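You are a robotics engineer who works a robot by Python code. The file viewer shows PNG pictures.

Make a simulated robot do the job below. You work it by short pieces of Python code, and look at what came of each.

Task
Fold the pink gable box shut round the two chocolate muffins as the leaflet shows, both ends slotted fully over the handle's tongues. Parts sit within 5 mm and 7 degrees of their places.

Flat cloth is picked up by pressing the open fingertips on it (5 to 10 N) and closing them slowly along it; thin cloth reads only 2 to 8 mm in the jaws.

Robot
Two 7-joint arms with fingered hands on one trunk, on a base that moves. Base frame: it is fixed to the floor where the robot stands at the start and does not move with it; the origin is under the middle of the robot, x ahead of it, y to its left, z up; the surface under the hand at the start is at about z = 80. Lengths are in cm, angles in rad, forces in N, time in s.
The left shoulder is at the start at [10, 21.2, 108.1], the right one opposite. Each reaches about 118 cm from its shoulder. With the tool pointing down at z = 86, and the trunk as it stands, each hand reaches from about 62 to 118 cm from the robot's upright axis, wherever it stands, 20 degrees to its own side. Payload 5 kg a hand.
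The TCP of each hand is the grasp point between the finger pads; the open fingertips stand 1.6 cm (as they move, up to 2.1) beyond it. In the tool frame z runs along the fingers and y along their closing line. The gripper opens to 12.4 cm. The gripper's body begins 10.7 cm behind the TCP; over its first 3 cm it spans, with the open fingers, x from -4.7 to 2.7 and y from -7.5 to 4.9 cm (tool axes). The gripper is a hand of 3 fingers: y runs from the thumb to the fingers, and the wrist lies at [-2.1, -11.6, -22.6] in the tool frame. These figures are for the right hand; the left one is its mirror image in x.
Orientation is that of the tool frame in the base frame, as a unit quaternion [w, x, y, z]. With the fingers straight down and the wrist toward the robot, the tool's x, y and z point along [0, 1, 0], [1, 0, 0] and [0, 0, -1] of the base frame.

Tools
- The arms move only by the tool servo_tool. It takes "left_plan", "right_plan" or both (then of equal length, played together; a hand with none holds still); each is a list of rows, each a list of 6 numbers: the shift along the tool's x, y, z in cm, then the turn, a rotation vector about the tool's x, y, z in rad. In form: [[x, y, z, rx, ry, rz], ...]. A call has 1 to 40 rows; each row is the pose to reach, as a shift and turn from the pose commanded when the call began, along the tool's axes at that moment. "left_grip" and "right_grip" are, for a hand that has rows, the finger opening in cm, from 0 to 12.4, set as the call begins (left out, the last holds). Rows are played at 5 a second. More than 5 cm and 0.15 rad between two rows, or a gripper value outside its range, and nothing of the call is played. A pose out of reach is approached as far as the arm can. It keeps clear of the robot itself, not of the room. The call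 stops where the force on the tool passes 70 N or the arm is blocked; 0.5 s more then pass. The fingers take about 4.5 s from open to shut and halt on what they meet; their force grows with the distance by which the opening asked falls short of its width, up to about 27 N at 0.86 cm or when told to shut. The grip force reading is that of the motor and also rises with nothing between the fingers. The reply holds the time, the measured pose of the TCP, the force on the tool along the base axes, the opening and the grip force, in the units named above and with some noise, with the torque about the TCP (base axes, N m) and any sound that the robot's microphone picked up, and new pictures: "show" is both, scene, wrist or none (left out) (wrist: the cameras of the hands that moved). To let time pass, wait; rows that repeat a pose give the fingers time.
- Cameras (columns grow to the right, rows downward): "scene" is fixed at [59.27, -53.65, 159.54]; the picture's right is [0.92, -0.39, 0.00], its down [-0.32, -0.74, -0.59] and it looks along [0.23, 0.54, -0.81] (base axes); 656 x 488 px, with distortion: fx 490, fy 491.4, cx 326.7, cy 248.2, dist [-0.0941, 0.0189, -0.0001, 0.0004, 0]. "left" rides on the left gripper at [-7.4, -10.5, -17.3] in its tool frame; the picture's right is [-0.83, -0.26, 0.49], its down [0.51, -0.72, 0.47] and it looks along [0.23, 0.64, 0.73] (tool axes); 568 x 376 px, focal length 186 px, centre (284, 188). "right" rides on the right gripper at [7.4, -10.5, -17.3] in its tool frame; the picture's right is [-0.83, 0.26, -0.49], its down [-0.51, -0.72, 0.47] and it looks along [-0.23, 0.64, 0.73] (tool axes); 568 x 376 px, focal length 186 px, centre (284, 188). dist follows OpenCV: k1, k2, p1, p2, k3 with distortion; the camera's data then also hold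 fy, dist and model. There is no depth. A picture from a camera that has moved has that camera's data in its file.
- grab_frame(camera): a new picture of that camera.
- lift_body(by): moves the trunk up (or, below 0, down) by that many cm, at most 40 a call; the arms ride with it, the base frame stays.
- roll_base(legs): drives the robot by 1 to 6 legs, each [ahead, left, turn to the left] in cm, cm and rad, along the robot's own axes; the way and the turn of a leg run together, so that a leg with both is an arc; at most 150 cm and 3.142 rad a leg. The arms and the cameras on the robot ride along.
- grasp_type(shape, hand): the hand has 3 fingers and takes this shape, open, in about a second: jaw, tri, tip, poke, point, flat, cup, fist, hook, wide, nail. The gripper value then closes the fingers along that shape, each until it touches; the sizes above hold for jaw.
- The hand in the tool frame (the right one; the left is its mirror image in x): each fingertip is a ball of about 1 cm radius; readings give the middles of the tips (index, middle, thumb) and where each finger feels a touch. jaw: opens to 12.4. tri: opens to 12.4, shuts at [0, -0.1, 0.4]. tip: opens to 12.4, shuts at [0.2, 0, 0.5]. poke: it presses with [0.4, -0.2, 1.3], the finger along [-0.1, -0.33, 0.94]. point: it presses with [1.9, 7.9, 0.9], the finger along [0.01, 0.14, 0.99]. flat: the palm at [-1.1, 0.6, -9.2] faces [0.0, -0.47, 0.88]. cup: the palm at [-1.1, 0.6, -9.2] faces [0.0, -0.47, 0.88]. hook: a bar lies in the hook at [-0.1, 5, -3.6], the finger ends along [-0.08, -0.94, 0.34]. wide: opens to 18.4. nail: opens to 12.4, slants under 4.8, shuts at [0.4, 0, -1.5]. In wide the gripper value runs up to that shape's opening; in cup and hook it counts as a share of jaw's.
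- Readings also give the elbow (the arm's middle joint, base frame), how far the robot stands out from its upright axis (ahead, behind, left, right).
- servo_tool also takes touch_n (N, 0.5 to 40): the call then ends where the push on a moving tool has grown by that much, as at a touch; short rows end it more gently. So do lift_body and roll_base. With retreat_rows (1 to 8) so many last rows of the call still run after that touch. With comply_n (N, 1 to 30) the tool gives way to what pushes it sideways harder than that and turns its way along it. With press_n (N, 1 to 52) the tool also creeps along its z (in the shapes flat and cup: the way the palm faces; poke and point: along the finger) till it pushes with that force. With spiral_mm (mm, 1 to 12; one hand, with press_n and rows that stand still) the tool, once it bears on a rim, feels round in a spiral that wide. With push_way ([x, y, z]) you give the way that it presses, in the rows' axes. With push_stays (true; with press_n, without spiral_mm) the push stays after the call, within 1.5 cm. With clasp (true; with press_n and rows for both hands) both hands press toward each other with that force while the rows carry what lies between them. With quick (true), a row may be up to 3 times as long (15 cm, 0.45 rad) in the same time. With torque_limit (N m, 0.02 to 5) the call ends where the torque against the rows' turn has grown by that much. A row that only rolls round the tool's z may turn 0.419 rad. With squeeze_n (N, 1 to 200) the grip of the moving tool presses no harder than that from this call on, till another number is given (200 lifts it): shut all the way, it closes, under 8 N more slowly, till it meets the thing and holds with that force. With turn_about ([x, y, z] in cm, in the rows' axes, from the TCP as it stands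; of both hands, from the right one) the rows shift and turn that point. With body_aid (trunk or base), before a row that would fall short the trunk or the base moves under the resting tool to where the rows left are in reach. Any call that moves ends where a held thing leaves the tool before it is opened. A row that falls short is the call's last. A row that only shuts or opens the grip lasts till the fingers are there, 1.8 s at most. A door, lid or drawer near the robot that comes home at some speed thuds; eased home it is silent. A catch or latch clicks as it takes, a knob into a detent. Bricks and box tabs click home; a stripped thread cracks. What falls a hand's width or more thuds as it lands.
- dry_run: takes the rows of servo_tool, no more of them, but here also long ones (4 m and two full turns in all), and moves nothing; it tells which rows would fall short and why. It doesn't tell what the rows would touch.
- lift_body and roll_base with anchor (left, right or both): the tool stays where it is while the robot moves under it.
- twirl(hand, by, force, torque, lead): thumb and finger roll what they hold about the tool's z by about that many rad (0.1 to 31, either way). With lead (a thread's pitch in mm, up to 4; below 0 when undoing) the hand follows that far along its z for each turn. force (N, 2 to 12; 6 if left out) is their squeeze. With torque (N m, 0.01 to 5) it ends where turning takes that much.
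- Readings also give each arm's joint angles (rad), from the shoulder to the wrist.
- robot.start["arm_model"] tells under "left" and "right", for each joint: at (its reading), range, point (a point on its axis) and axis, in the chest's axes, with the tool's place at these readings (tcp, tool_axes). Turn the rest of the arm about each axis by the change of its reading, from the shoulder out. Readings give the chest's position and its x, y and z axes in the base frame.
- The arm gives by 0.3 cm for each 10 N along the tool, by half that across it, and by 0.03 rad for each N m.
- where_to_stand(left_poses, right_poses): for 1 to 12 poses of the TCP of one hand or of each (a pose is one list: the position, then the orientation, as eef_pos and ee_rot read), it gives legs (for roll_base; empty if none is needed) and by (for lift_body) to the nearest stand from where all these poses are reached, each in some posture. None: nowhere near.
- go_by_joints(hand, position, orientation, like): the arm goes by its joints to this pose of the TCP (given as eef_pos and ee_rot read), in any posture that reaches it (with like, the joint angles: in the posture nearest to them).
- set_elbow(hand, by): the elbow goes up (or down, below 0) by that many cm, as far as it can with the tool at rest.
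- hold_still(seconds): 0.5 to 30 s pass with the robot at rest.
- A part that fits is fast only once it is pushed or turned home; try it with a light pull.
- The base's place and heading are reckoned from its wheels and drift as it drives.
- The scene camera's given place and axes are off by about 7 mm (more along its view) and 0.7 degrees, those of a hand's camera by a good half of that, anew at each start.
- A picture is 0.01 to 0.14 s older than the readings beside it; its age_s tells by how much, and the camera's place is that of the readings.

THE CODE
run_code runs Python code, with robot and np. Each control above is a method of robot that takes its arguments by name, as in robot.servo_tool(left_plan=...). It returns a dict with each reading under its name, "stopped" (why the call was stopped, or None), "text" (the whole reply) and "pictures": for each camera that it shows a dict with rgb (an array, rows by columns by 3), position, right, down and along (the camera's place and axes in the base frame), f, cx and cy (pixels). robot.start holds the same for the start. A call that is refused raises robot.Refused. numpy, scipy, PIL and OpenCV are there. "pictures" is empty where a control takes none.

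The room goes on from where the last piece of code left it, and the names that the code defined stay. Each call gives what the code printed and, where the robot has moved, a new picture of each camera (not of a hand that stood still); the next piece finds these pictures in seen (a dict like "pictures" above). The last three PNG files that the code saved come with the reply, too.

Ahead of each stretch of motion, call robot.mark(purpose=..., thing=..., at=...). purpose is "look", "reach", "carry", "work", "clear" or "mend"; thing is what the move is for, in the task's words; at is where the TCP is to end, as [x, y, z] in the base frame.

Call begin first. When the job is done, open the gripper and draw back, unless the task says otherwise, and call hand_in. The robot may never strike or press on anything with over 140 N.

Request:
begin()

```text
The code runs in /workdir/runs/start0.
time: 0.0
left_eef_pos: [78.97, 20.29, 103.58]
left_ee_rot: [0.0, 0.707, 0.707, 0.0]
left_wrist_force: [-0.1, -0.1, -0.8]
left_moment: [-0.03, -0.05, 0.01]
left_finger_gap: 12.34
left_gripper_force: 0.1
left_shape: jaw
left_fingertips: [[-0.84, 7.06, 0.36], [1.6, 7.1, 0.52], [0.01, -7.19, 0.21]]
left_joint angles: [1.735, 0.524, -0.452, 1.88, 0.719, -2.011, 0.602]
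left_elbow: [48.76, 44.09, 91.61]
right_eef_pos: [64.09, -26.61, 103.39]
right_ee_rot: [0.0, 0.707, 0.708, 0.0]
right_wrist_force: [-1.1, -0.1, -1.1]
right_moment: [-0.02, -0.01, 0.02]
right_finger_gap: 12.37
right_gripper_force: 0.1
right_shape: jaw
right_fingertips: [[0.85, 7.11, 0.32], [-1.59, 7.28, 0.48], [0.01, -7.23, 0.16]]
right_joint angles: [1.78, 1.0, -0.581, 2.239, -1.976, 1.864, -2.234]
right_elbow: [36.37, -60.39, 99.67]
trunk travel left (down, up): [-27.0, 29.4]
robot x, y, heading: [-0.15, 0.3, -0.001]
stands out: [88.5, 29.8, 53.0, 69.9]
chest position: [8.53, -0.15, 109.36]
chest axes: [[0.8048, 0.0, -0.5935], [0.0, 1.0, 0.0], [0.5935, 0.0, 0.8048]]
at 0 s; pictures: scene, right, left
```

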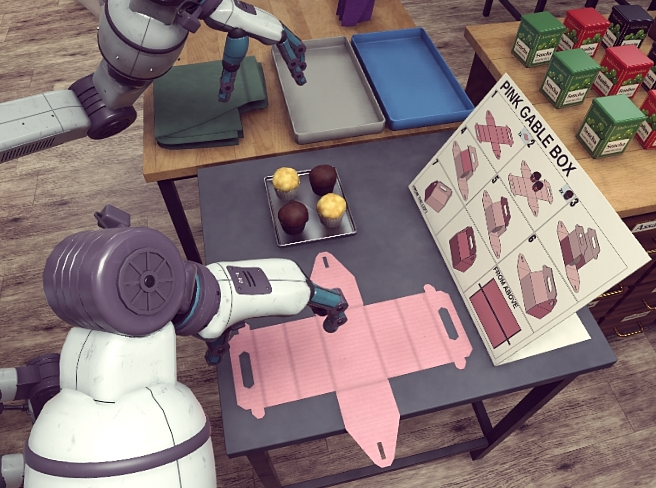

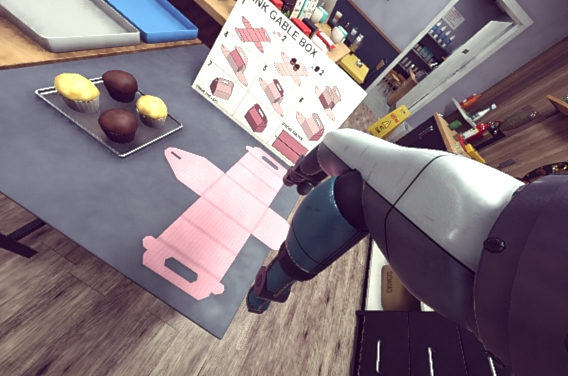

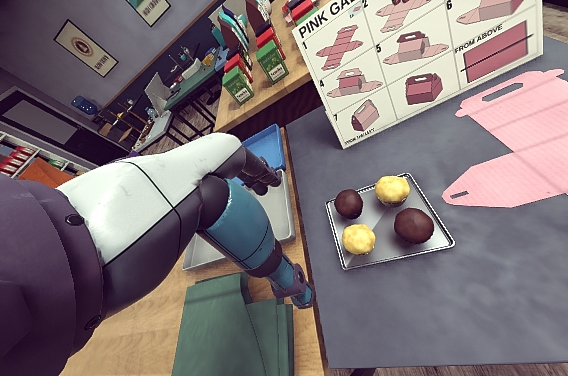

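```python
from PIL import Image
import cv2, os
print(robot.start.keys())
print(robot.start['arm_model'])
P=robot.start['pictures']
for k,v in P.items():
    print(k,{a:(b if a!='rgb' else b.shape) for a,b in v.items()})
def avg(cam,n=8):
    fs=[robot.grab_frame(camera=cam) for i in range(n)]
    p=dict(fs[0]['pictures'][cam])
    p['rgb']=np.mean([f['pictures'][cam]['rgb'].astype(float) for f in fs],0).astype(np.uint8)
    return p
S0=avg('scene');L0=avg('left');R0=avg('right')
def crop(p,box,s,name):
    im=Image.fromarray(p['rgb'] if isinstance(p,dict) else p).crop(box)
    im=im.resize((im.width*s,im.height*s),Image.LANCZOS); im.save(name)
crop(S0,(400,60,656,370),4,'a.png')
crop(L0,(284,0,568,160),4,'b.png')
crop(R0,(180,0,380,180),5,'c.png')
```

```text
dict_keys(['stopped', 'text', 'time', 'left_eef_pos', 'left_ee_rot', 'left_wrist_force', 'left_moment', 'left_finger_gap', 'left_gripper_force', 'left_shape', 'left_fingertips', 'left_joint angles', 'left_elbow', 'right_eef_pos', 'right_ee_rot', 'right_wrist_force', 'right_moment', 'right_finger_gap', 'right_gripper_force', 'right_shape', 'right_fingertips', 'right_joint angles', 'right_elbow', 'trunk travel left (down, up)', 'robot x, y, heading', 'stands out', 'chest position', 'chest axes', 'pictures', 'arm_model'])
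{'left': {'at': [1.73451, 0.52447, -0.45152, 1.88024, 0.71908, -2.0101, 0.60161], 'range': [[-1.15192, 2.96706], [-0.40143, 2.56563], [-2.56563, 2.56563], [0.03491, 2.51327], [-2.86234, 2.86234], [-2.00713, 2.00713], [-3.00197, 3.00197]], 'point': [[2.0, 12.79, 0.0], [2.0, 21.17, 0.0], [14.26, 28.36, 2.03], [43.1, 43.77, 10.07], [43.35, 37.83, 23.38], [37.51, 22.45, 48.5], [42.78, 22.45, 46.93]], 'axis': [[0.0, -1.0, 0.0], [-0.163, 0.0, 0.9866], [-0.854, -0.5007, -0.1411], [0.5157, -0.7789, -0.357], [0.1945, 0.5122, -0.8365], [-0.1615, -0.8245, -0.5424], [-0.9584, 0.0, 0.2855]], 'slides': [False, False, False, False, False, False, False], 'tcp': [60.21, 20.32, 37.23], 'tool_axes': [[0.0, 1.0, 0.0], [0.8048, 0.0, 0.5936], [0.5936, 0.0, -0.8048]]}, 'right': {'at': [1.77971, 0.99955, -0.58154, 2.23996, -1.97536, 1.86454, -2.23332], 'range': [[-1.15192, 2.96706], [-0.40143, 2.56563], [-2.56563, 2.56563], [0.03491, 2.51327], [-2.86234, 2.86234], [-2.00713, 2.00713], [-3.00197, 3.00197]], 'point': [[2.0, -12.8, 0.0], [2.0, -21.17, 0.0], [9.59, -33.25, 1.61], [28.3, -60.35, 8.64], [28.87, -51.4, 20.13], [25.58, -28.73, 39.56], [30.85, -28.73, 37.99]], 'axis': [[0.0, -1.0, 0.0], [0.2074, 0.0, -0.9783], [0.5289, -0.8413, 0.1121], [-0.8016, -0.4518, 0.3916], [-0.1094, 0.7548, 0.6468], [-0.2248, 0.6151, -0.7557], [0.9584, -0.0002, -0.2853]], 'slides': [False, False, False, False, False, False, False], 'tcp': [48.29, -26.6, 28.29], 'tool_axes': [[0.0002, 1.0, -0.0002], [0.8046, -0.0001, 0.5938], [0.5938, -0.0003, -0.8046]]}}
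scene {'position': array([ 59.27, -53.65, 159.54]), 'right': array([ 0.9201, -0.3916,  0.    ]), 'down': array([-0.3168, -0.7443, -0.588 ]), 'along': array([ 0.2302,  0.541 , -0.8089]), 'f': 490.0, 'cx': 326.7, 'cy': 248.2, 'fy': 491.4, 'dist': array([-0.0941,  0.0189, -0.0001,  0.0004,  0.    ]), 'model': 'radial', 'age_s': 0.026, 'rgb': (488, 656, 3)}
right {'position': array([ 53.78, -19.38, 120.68]), 'right': array([ 0.2616, -0.8305,  0.4918]), 'down': array([-0.7222, -0.5064, -0.4711]), 'along': array([ 0.6403, -0.2319, -0.7322]), 'f': 185.8, 'cx': 284.0, 'cy': 188.0, 'age_s': 0.03, 'rgb': (376, 568, 3)}
left {'position': array([ 68.49,  12.86, 120.81]), 'right': array([-0.262 , -0.8304, -0.4917]), 'down': array([-0.7217,  0.5069, -0.4715]), 'along': array([ 0.6408,  0.2314, -0.7321]), 'f': 185.8, 'cx': 284.0, 'cy': 188.0, 'age_s': 0.041, 'rgb': (376, 568, 3)}
at 0 s; pictures: a.png, b.png, c.png
```

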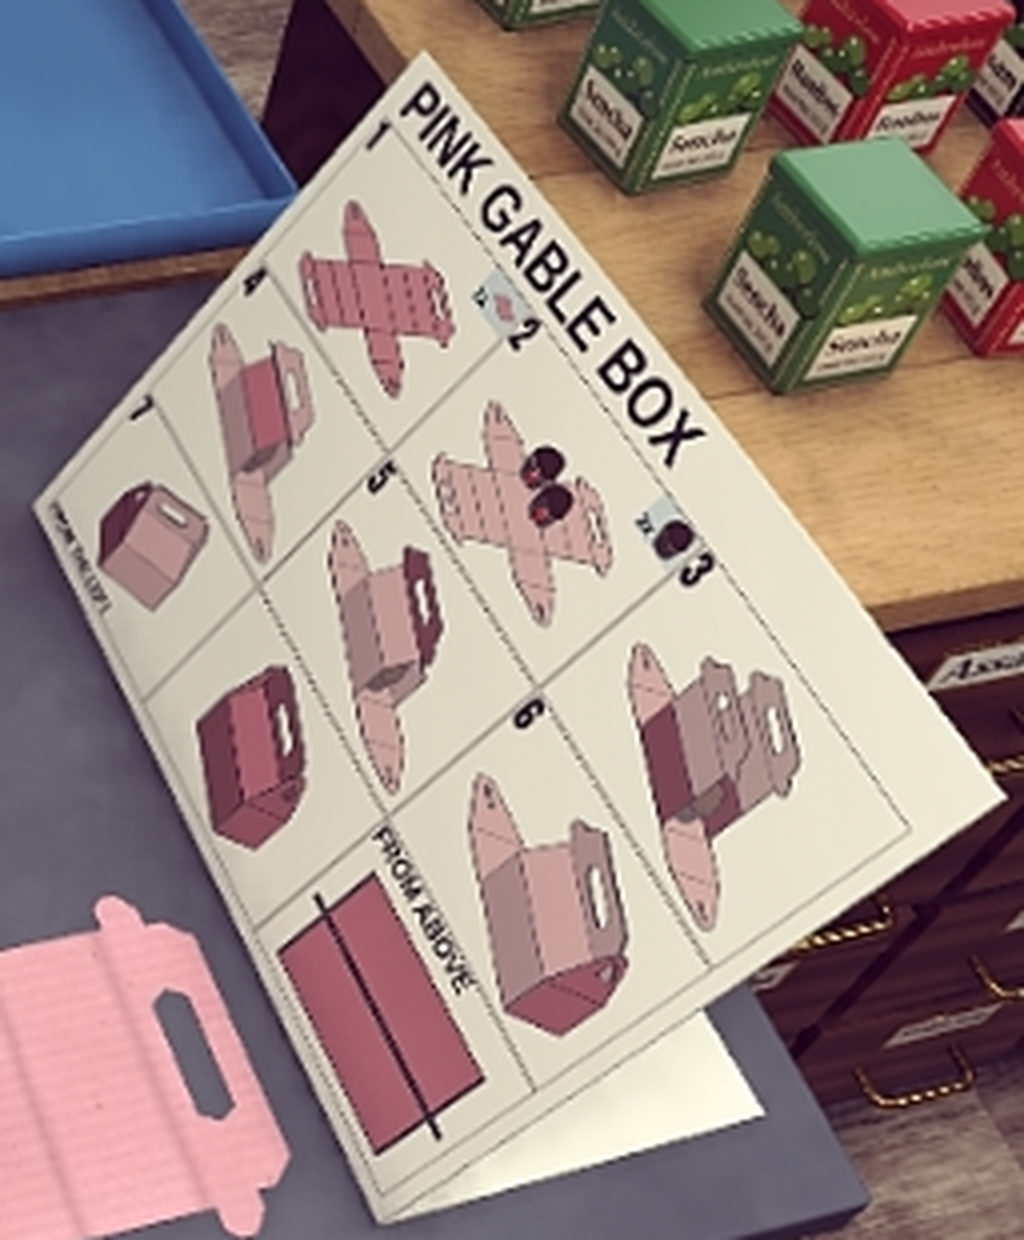

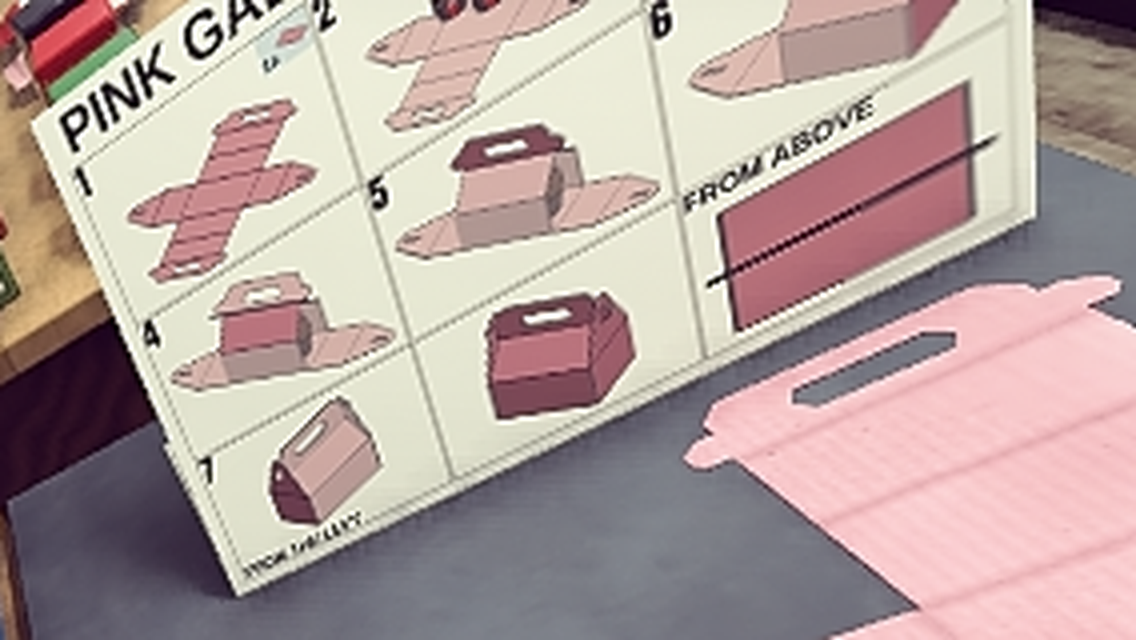

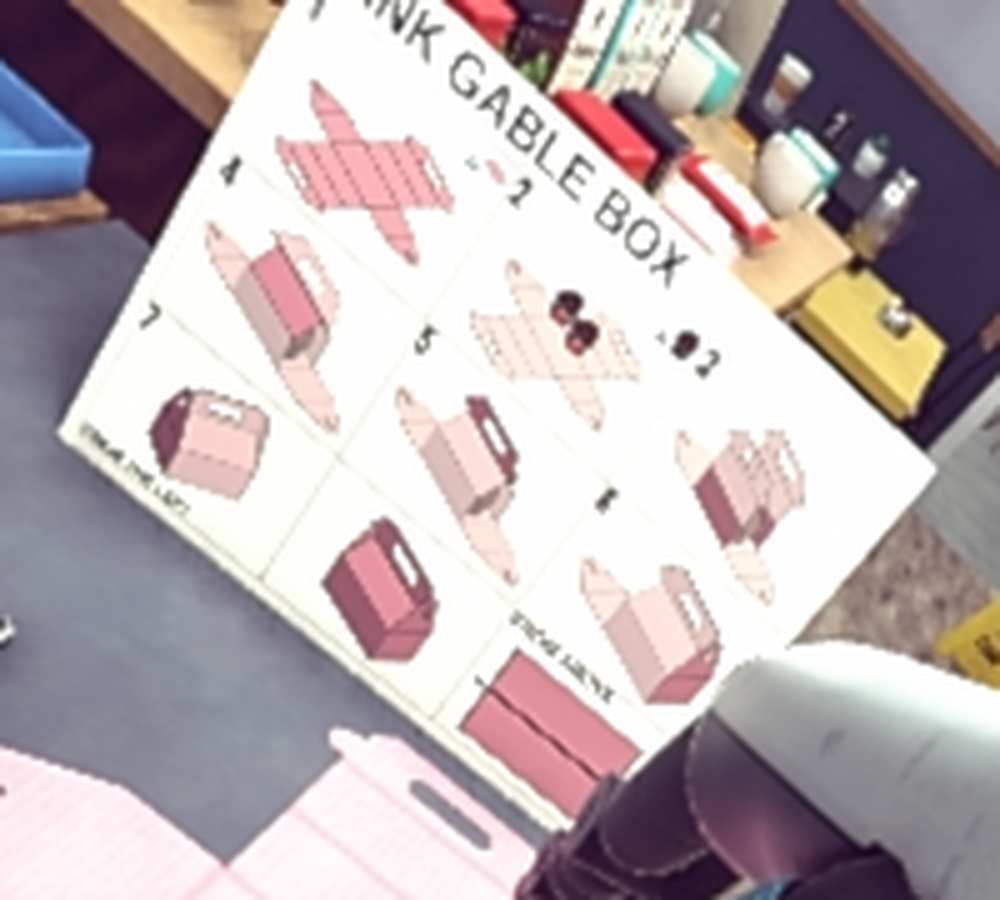

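```python
def proj(p,X):
    X=np.asarray(X,float); d=X-p['position']
    x=d@p['right']; y=d@p['down']; z=d@p['along']
    x=x/z;y=y/z
    if 'dist' in p:
        k1,k2,p1,p2,k3=p['dist']; r2=x*x+y*y
        rad=1+k1*r2+k2*r2**2+k3*r2**3
        x,y=x*rad+2*p1*x*y+p2*(r2+2*x*x), y*rad+p1*(r2+2*y*y)+2*p2*x*y
    u=p['cx']+p['f']*x; v=p['cy']+p.get('fy',p['f'])*y
    u=np.where(z>0,u,-1e4);v=np.where(z>0,v,-1e4)
    return np.stack([u,v],-1)
def ray(p,uv):
    K=np.array([[p['f'],0,p['cx']],[0,p.get('fy',p['f']),p['cy']],[0,0,1]])
    xy=cv2.undistortPoints(np.array([[uv]],float),K,np.array(p.get('dist',np.zeros(5))))[0,0]
    d=p['along']+xy[0]*p['right']+xy[1]*p['down']; return d/np.linalg.norm(d)
def onz(p,uv,z):
    d=ray(p,uv); return p['position']+d*(z-p['position'][2])/d[2]
def tri(obs):
    A=np.zeros((3,3));b=np.zeros(3)
    for p,uv in obs:
        d=ray(p,uv);M=np.eye(3)-np.outer(d,d);A+=M;b+=M@p['position']
    X=np.linalg.solve(A,b)
    return X,[np.round(proj(p,X)-uv,1) for p,uv in obs]
def ortho(p,z,x0,x1,y0,y1,s,name=None,grid=5):
    # picture: right = -y, up = +x
    ys=y1-(np.arange(int((y1-y0)*s))+.5)/s; xs=x1-(np.arange(int((x1-x0)*s))+.5)/s
    Y,X=np.meshgrid(ys,xs); uv=proj(p,np.stack([X,Y,np.full_like(X,z)],-1)).astype(np.float32)
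    im=cv2.remap(p['rgb'],uv[...,0],uv[...,1],cv2.INTER_CUBIC)
    if grid:
        ov=im.copy()
        for x in range(int(np.ceil(x0/grid))*grid,int(x1)+1,grid):
            r=int((x1-x)*s); cv2.line(ov,(0,r),(im.shape[1],r),(0,255,255),1)
        for y in range(int(np.ceil(y0/grid))*grid,int(y1)+1,grid):
            c=int((y1-y)*s); cv2.line(ov,(c,0),(c,im.shape[0]),(0,255,255),1)
        im=cv2.addWeighted(im,.75,ov,.25,0)
        for x in range(int(np.ceil(x0/grid))*grid,int(x1)+1,grid):
            cv2.putText(im,str(x),(2,int((x1-x)*s)-2),0,.45,(0,255,0),1)
        for y in range(int(np.ceil(y0/grid))*grid,int(y1)+1,grid):
            cv2.putText(im,str(y),(int((y1-y)*s)+2,12),0,.45,(0,255,0),1)
    if name: Image.fromarray(im).save(name)
    return im
src=np.float32([[400+422/4,60+50/4],[400+1007/4,60+797/4],[400+380/4,60+1220/4],[400+32/4,60+505/4]])-0.5
H=cv2.getPerspectiveTransform(src,np.float32([[0,0],[1300,0],[1300,1000],[0,1000]]))
Image.fromarray(cv2.warpPerspective(S0['rgb'],H,(1300,1000),flags=cv2.INTER_CUBIC)).save('a.png')
ortho(S0,80,50,110,-50,15,18,'b.png')
ortho(R0,80,50,110,-50,15,18,'c.png');
```

```text
at 0 s; pictures: a.png, b.png, c.png
```

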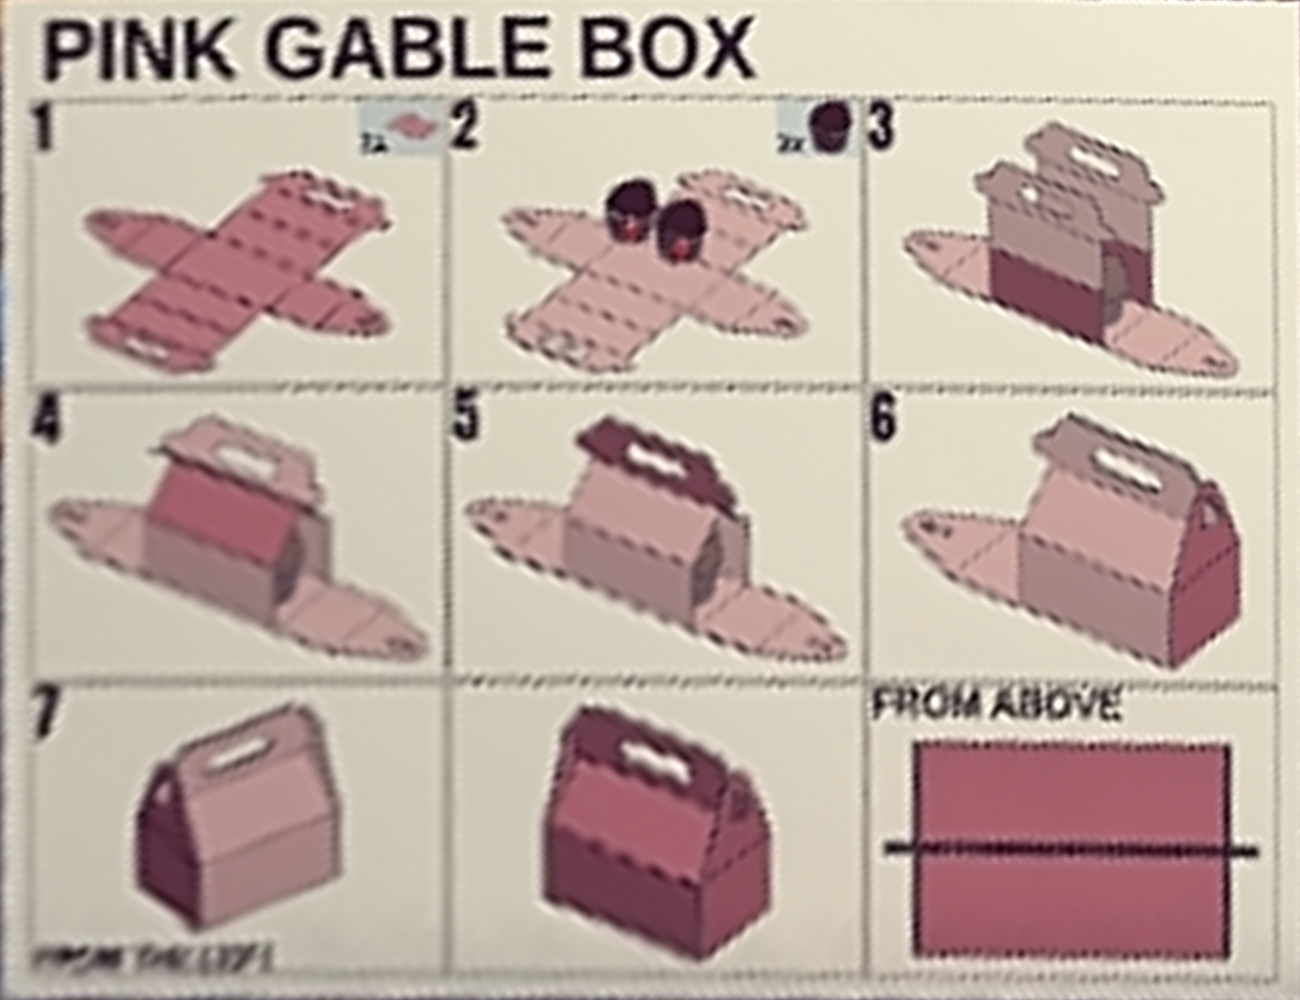

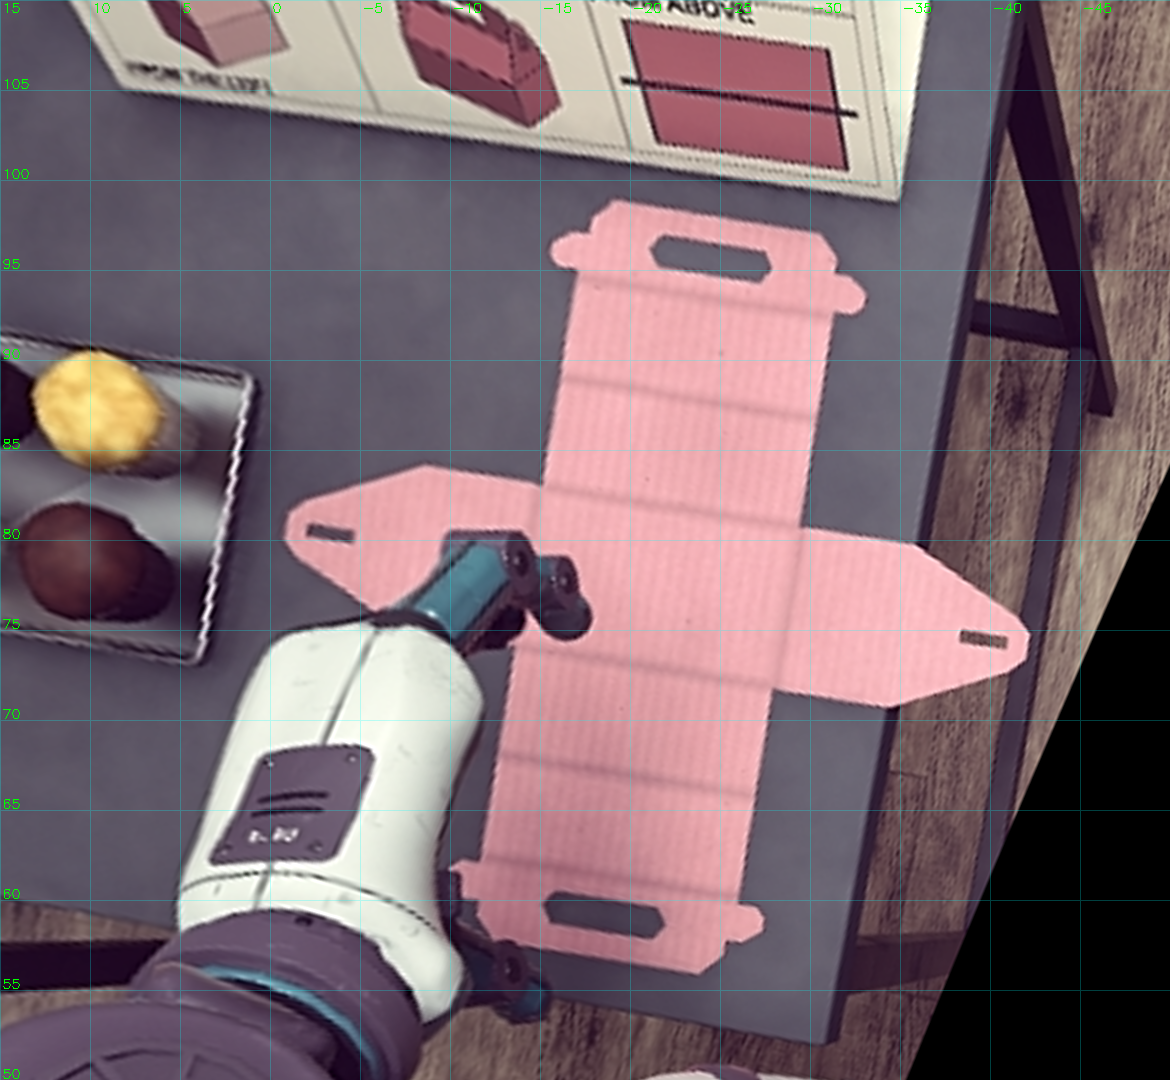

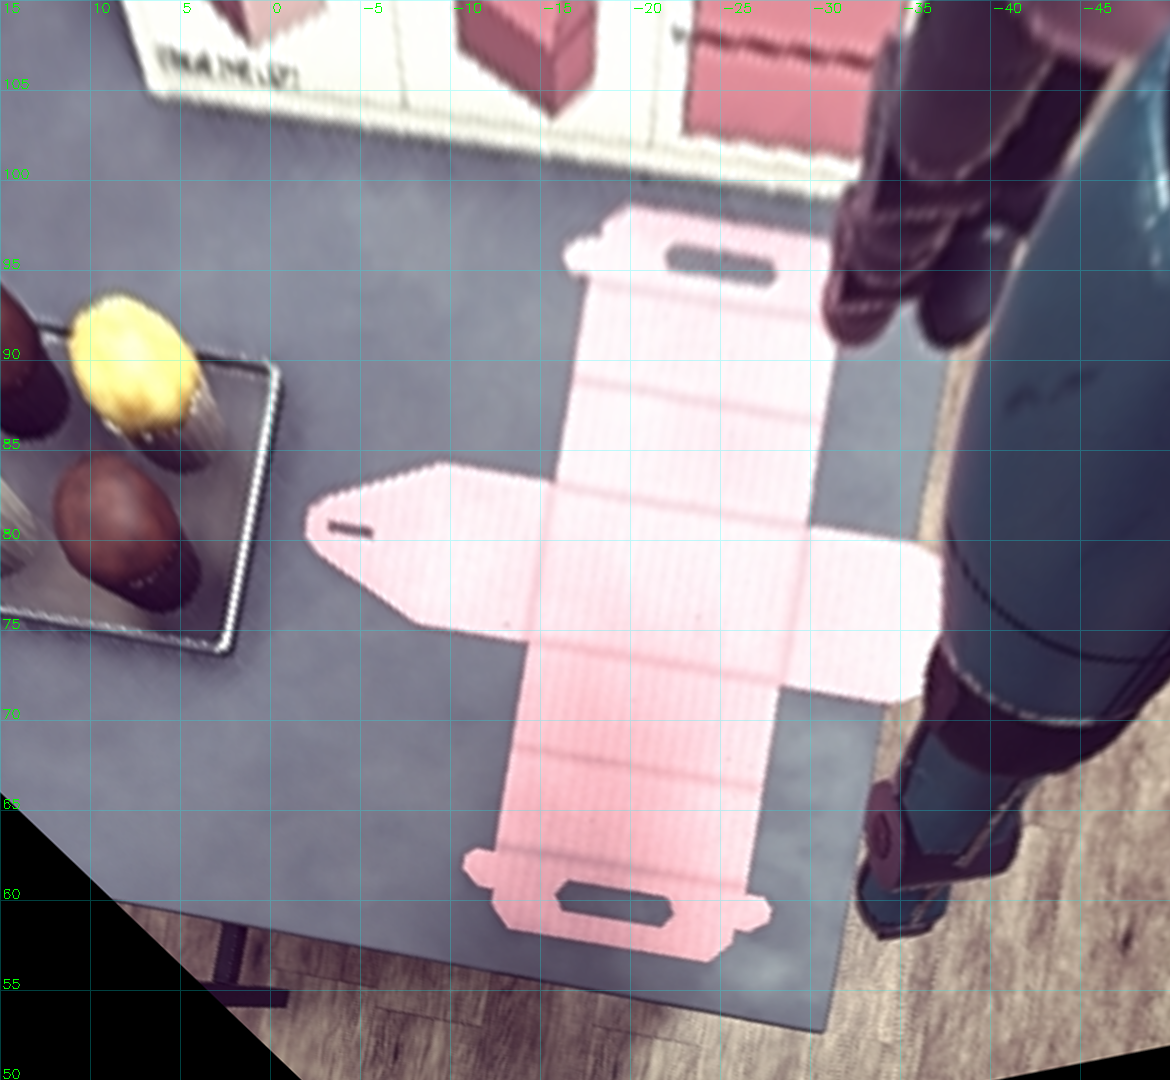

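```python
ortho(L0,80,50,110,-40,25,18,'a.png')
crop(S0,(200,240,490,480),4,'b.png')
crop(R0,(20,50,320,320),4,'c.png')
```

```text
at 0 s; pictures: a.png, b.png, c.png
```

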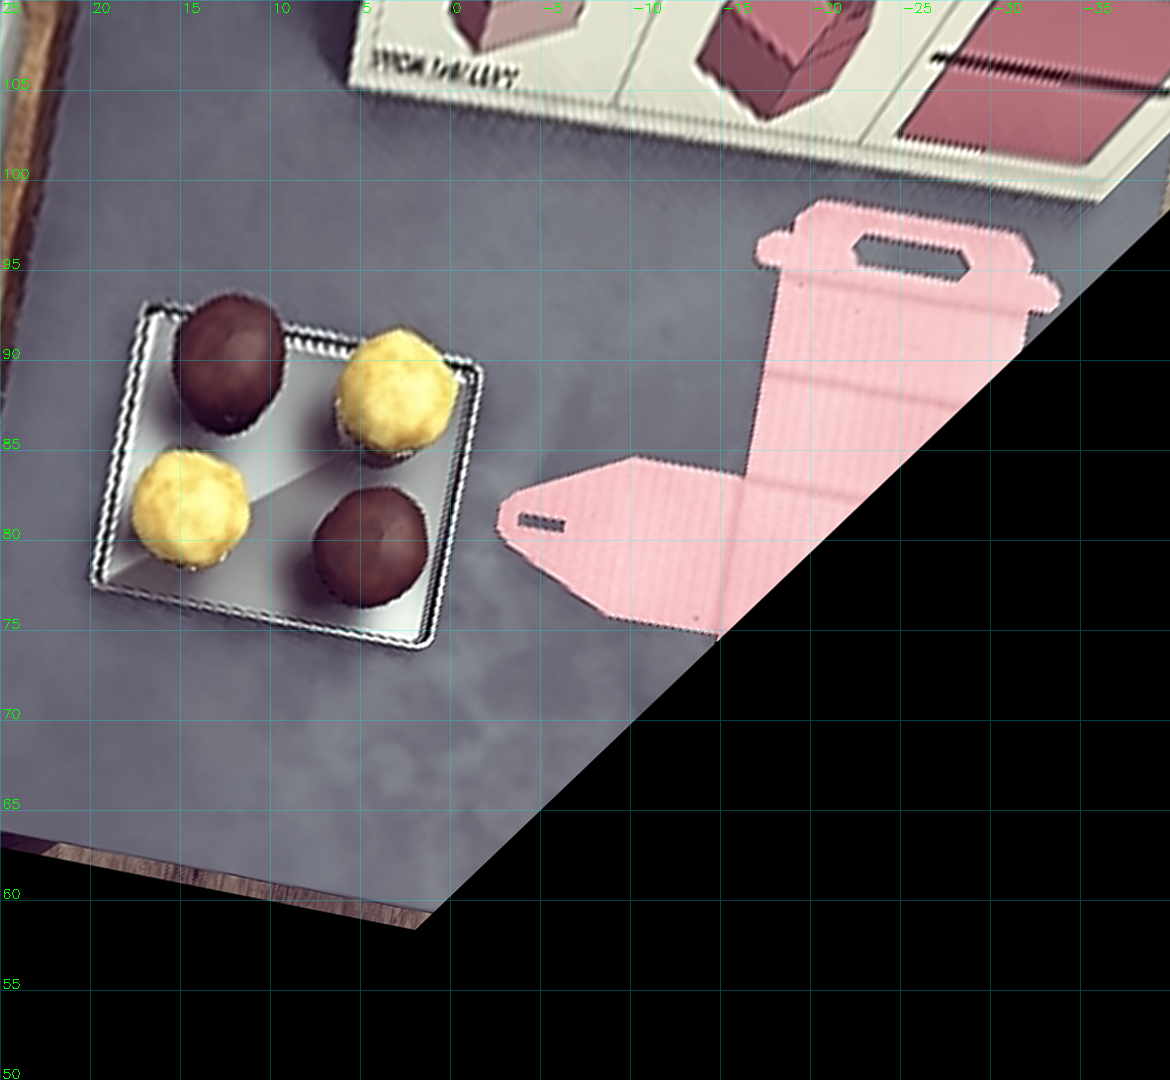

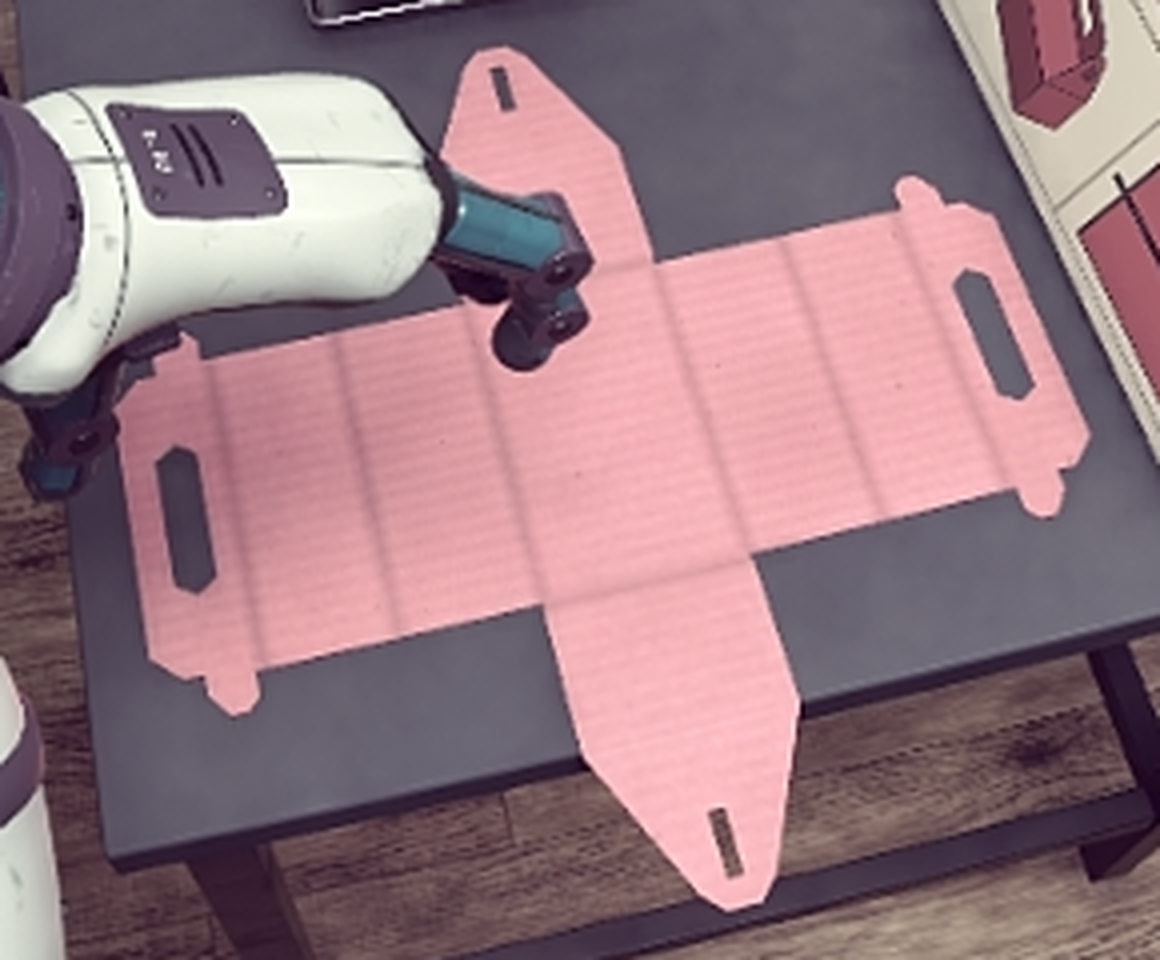

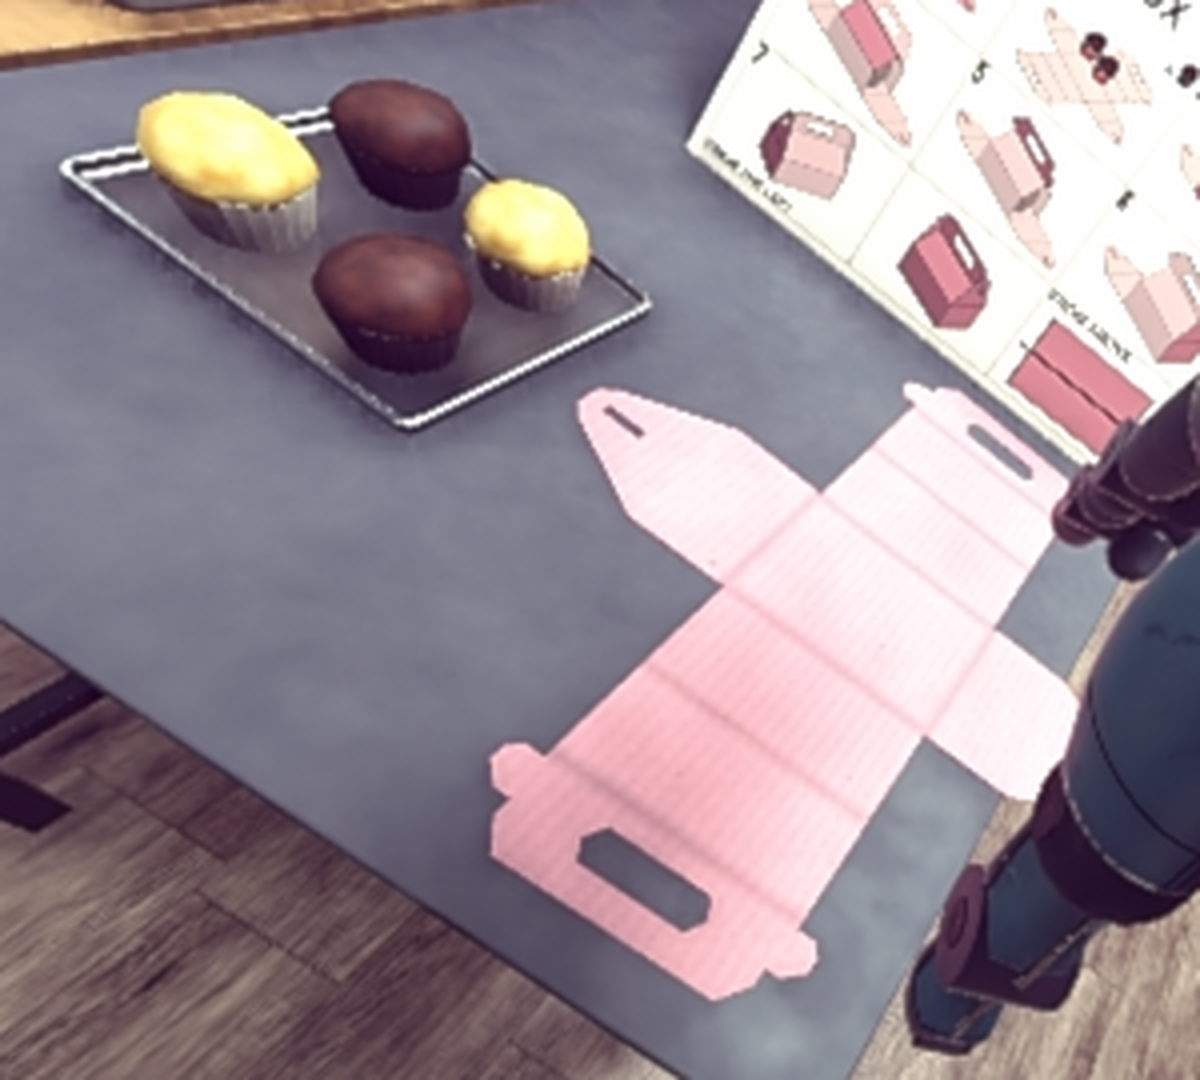

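```python
def o2uv(p,c,r,y1,x1=110,s=18,z=80):
    return proj(p,[x1-r/s,y1-c/s,z])
pts={
'baseFL':[(S0,543,485,15),(R0,555,484,15),(L0,745,478,25)],
'baseNL':[(S0,514,645,15),(R0,530,641,15),(L0,718,634,25)],
'baseFR':[(S0,802,527,15),(R0,808,526,15)],
'baseNR':[(S0,773,689,15),(R0,781,686,15)],
'slotLin':[(S0,353,538,15),(R0,373,534,15),(L0,565,527,25)],
'slotLout':[(S0,307,530,15),(R0,328,526,15),(L0,518,519,25)],
'shLF':[(S0,425,465,15),(R0,441,463,15),(L0,635,457,25)],
'holeFL':[(S0,649,249,15),(R0,664,256,15),(L0,852,248,25)],
'holeFR':[(S0,773,268,15),(R0,778,274,15),(L0,971,268,25)],
'hFL':[(S0,614,200,15),(R0,627,205,15),(L0,820,198,25)],
'holeNL':[(S0,543,904,15),(R0,555,894,15)],
'holeNR':[(S0,665,924,15),(R0,674,914,15)],
'hNR':[(S0,699,974,15),(R0,710,962,15)],
'tabNR':[(S0,828,1043,15),(R0,824,1032,15)],
'leafL':[(S0,123,88,15),(R0,152,94,15),(L0,348,87,25)],
'leafR':[(S0,899,201,15),(L0,1099,202,25)],
'trayNR':[(S0,203,662,15),(R0,229,652,15),(L0,429,646,25)],
'trayFR':[(S0,253,375,15),(R0,277,366,15),(L0,480,367,25)],
}
OB={k:[(p,o2uv(p,c,r,y1)) for p,c,r,y1 in v] for k,v in pts.items()}
for k,v in OB.items():
    X,e=tri(v); print(k,X.round(2),e)
```

```text
baseFL [ 82.86 -15.74  80.79] [array([0.6, 0.7]), array([-0. , -1.2]), array([1.3, 1.3])]
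baseNL [ 74.21 -14.28  80.87] [array([1.7, 0.9]), array([-0.5, -1.5]), array([3.5, 2.3])]
baseFR [ 80.54 -29.74  80.46] [array([-0.2,  0.4]), array([-0. , -0.2])]
baseNR [ 71.57 -28.21  80.76] [array([-0.1,  0.2]), array([-0. , -0.1])]
slotLin [79.92 -5.75 81.24] [array([1.4, 1.3]), array([-0.6, -2. ]), array([2., 2.])]
slotLout [80.37 -3.25 81.2 ] [array([1.5, 1.4]), array([-0.8, -2.1]), array([1.8, 1.9])]
shLF [83.82 -9.53 81.16] [array([0.7, 1.1]), array([-0. , -1.6]), array([1.2, 1.5])]
holeFL [ 95.6  -21.64  80.69] [array([-0.3,  1.8]), array([ 0. , -1.4]), array([0.2, 0.6])]
holeFR [ 94.66 -28.2   80.52] [array([-0.8,  0.8]), array([ 0.6, -0.7]), array([-0.6,  0.9])]
hFL [ 98.22 -19.72  80.84] [array([-0.5,  1.5]), array([ 0.3, -1.2]), array([-0.1,  0.7])]
holeNL [ 59.89 -16.05  81.95] [array([ 0.6, -0.5]), array([-0.2,  0.9])]
holeNR [ 58.86 -22.4   81.29] [array([ 0.9, -0.7]), array([-0.3,  1.2])]
hNR [ 56.2  -24.32  81.44] [array([ 1.4, -0.9]), array([-0.6,  1.8])]
tabNR [ 52.34 -30.89  79.72] [array([ 1.8, -0.9]), array([-0.7,  2.4])]
leafL [103.64   6.11  81.64] [array([-0.4,  3.1]), array([-0.1, -2.5]), array([-0.4,  0.5])]
leafR [ 98.32 -35.16  80.78] [array([-0.5,  0.4]), array([-0.5, -0.3])]
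trayNR [73.22  1.78 81.93] [array([2.6, 1.6]), array([-1.2, -2.7]), array([3. , 3.9])]
trayFR [88.32 -0.9  82.04] [array([0.6, 1.7]), array([-0.6, -2. ]), array([0.6, 0.9])]
at 0 s; pictures: none, as the robot has not moved
```

```python
def gam(p,g=0.6):
    return (255*(p['rgb']/255.)**g).astype(np.uint8)
crop(gam(R0),(230,130,400,330),6,'a.png')
crop(gam(L0),(190,120,340,320),6,'b.png')
crop(gam(S0),(170,0,330,120),7,'c.png')
```

```text
at 0 s; pictures: a.png, b.png, c.png
```

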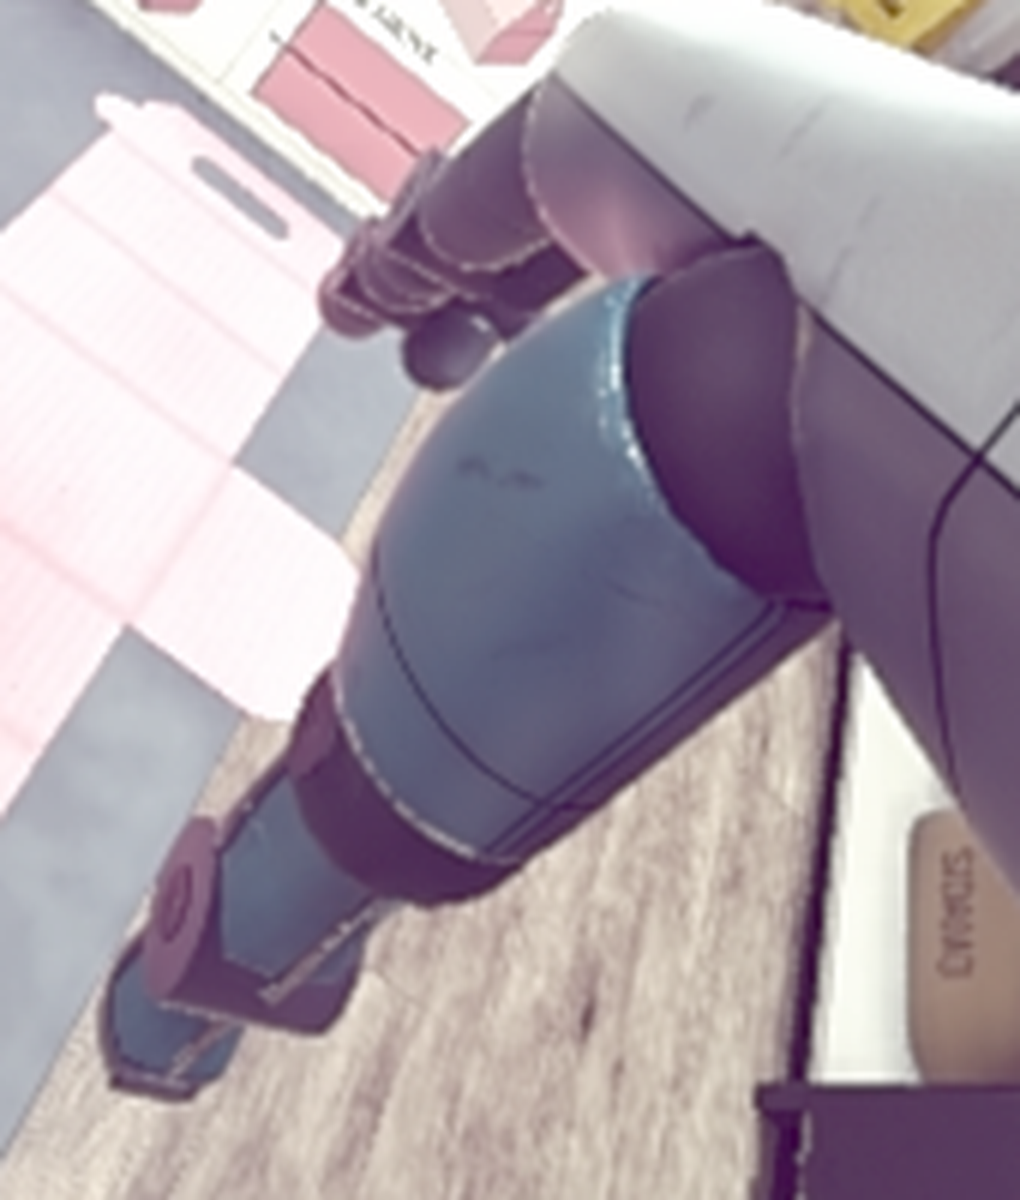

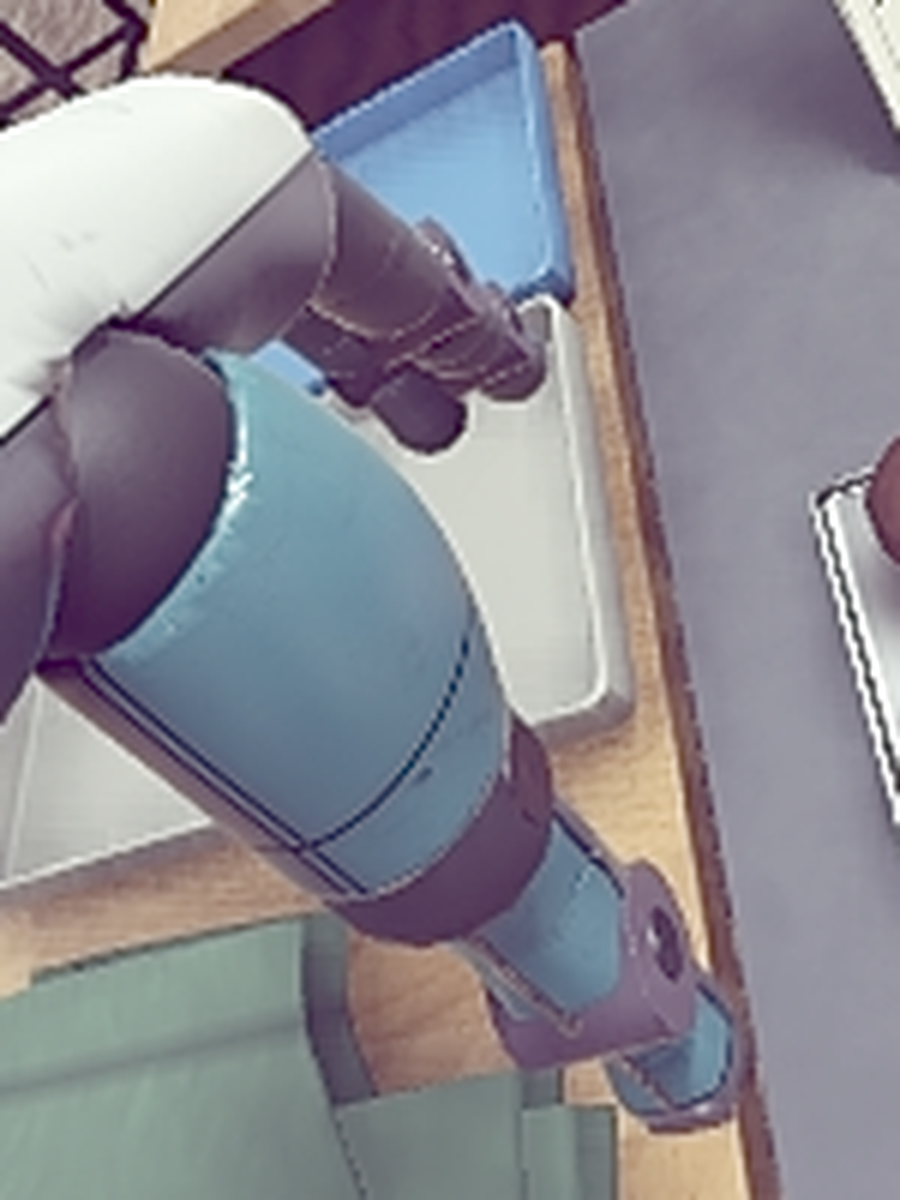

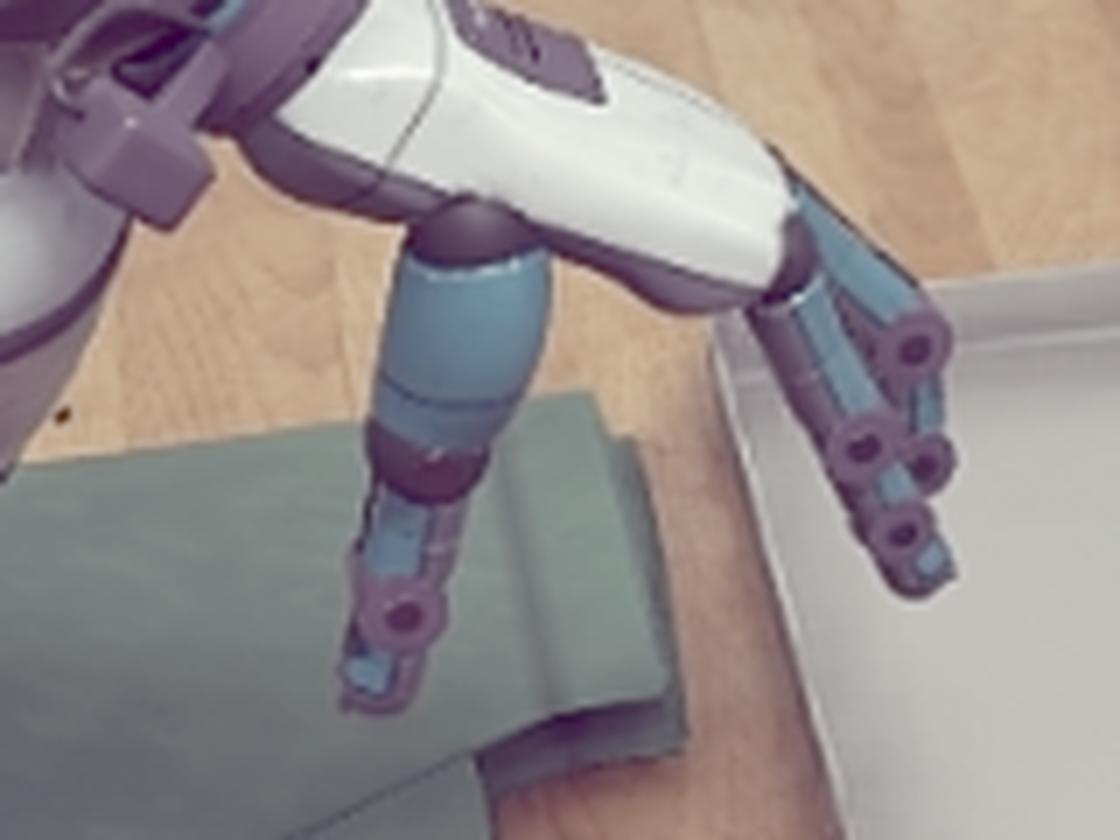

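```python
S0=avg('scene',30);L0=avg('left',20);R0=avg('right',20)
T=np.array([[3,0,-450*3],[0,3,-100*3],[0,0,1]])
Image.fromarray(cv2.warpPerspective(S0['rgb'],T@H,(1260,870),flags=cv2.INTER_CUBIC)).save('a.png')
crop(gam(S0,.7),(255,155,365,255),9,'b.png')
crop(gam(L0,.7),(320,165,460,275),8,'c.png')
print(L0['position'],R0['position'])
```

```text
[ 68.49  12.86 120.81] [ 53.78 -19.38 120.68]
at 0 s; pictures: a.png, b.png, c.png
```

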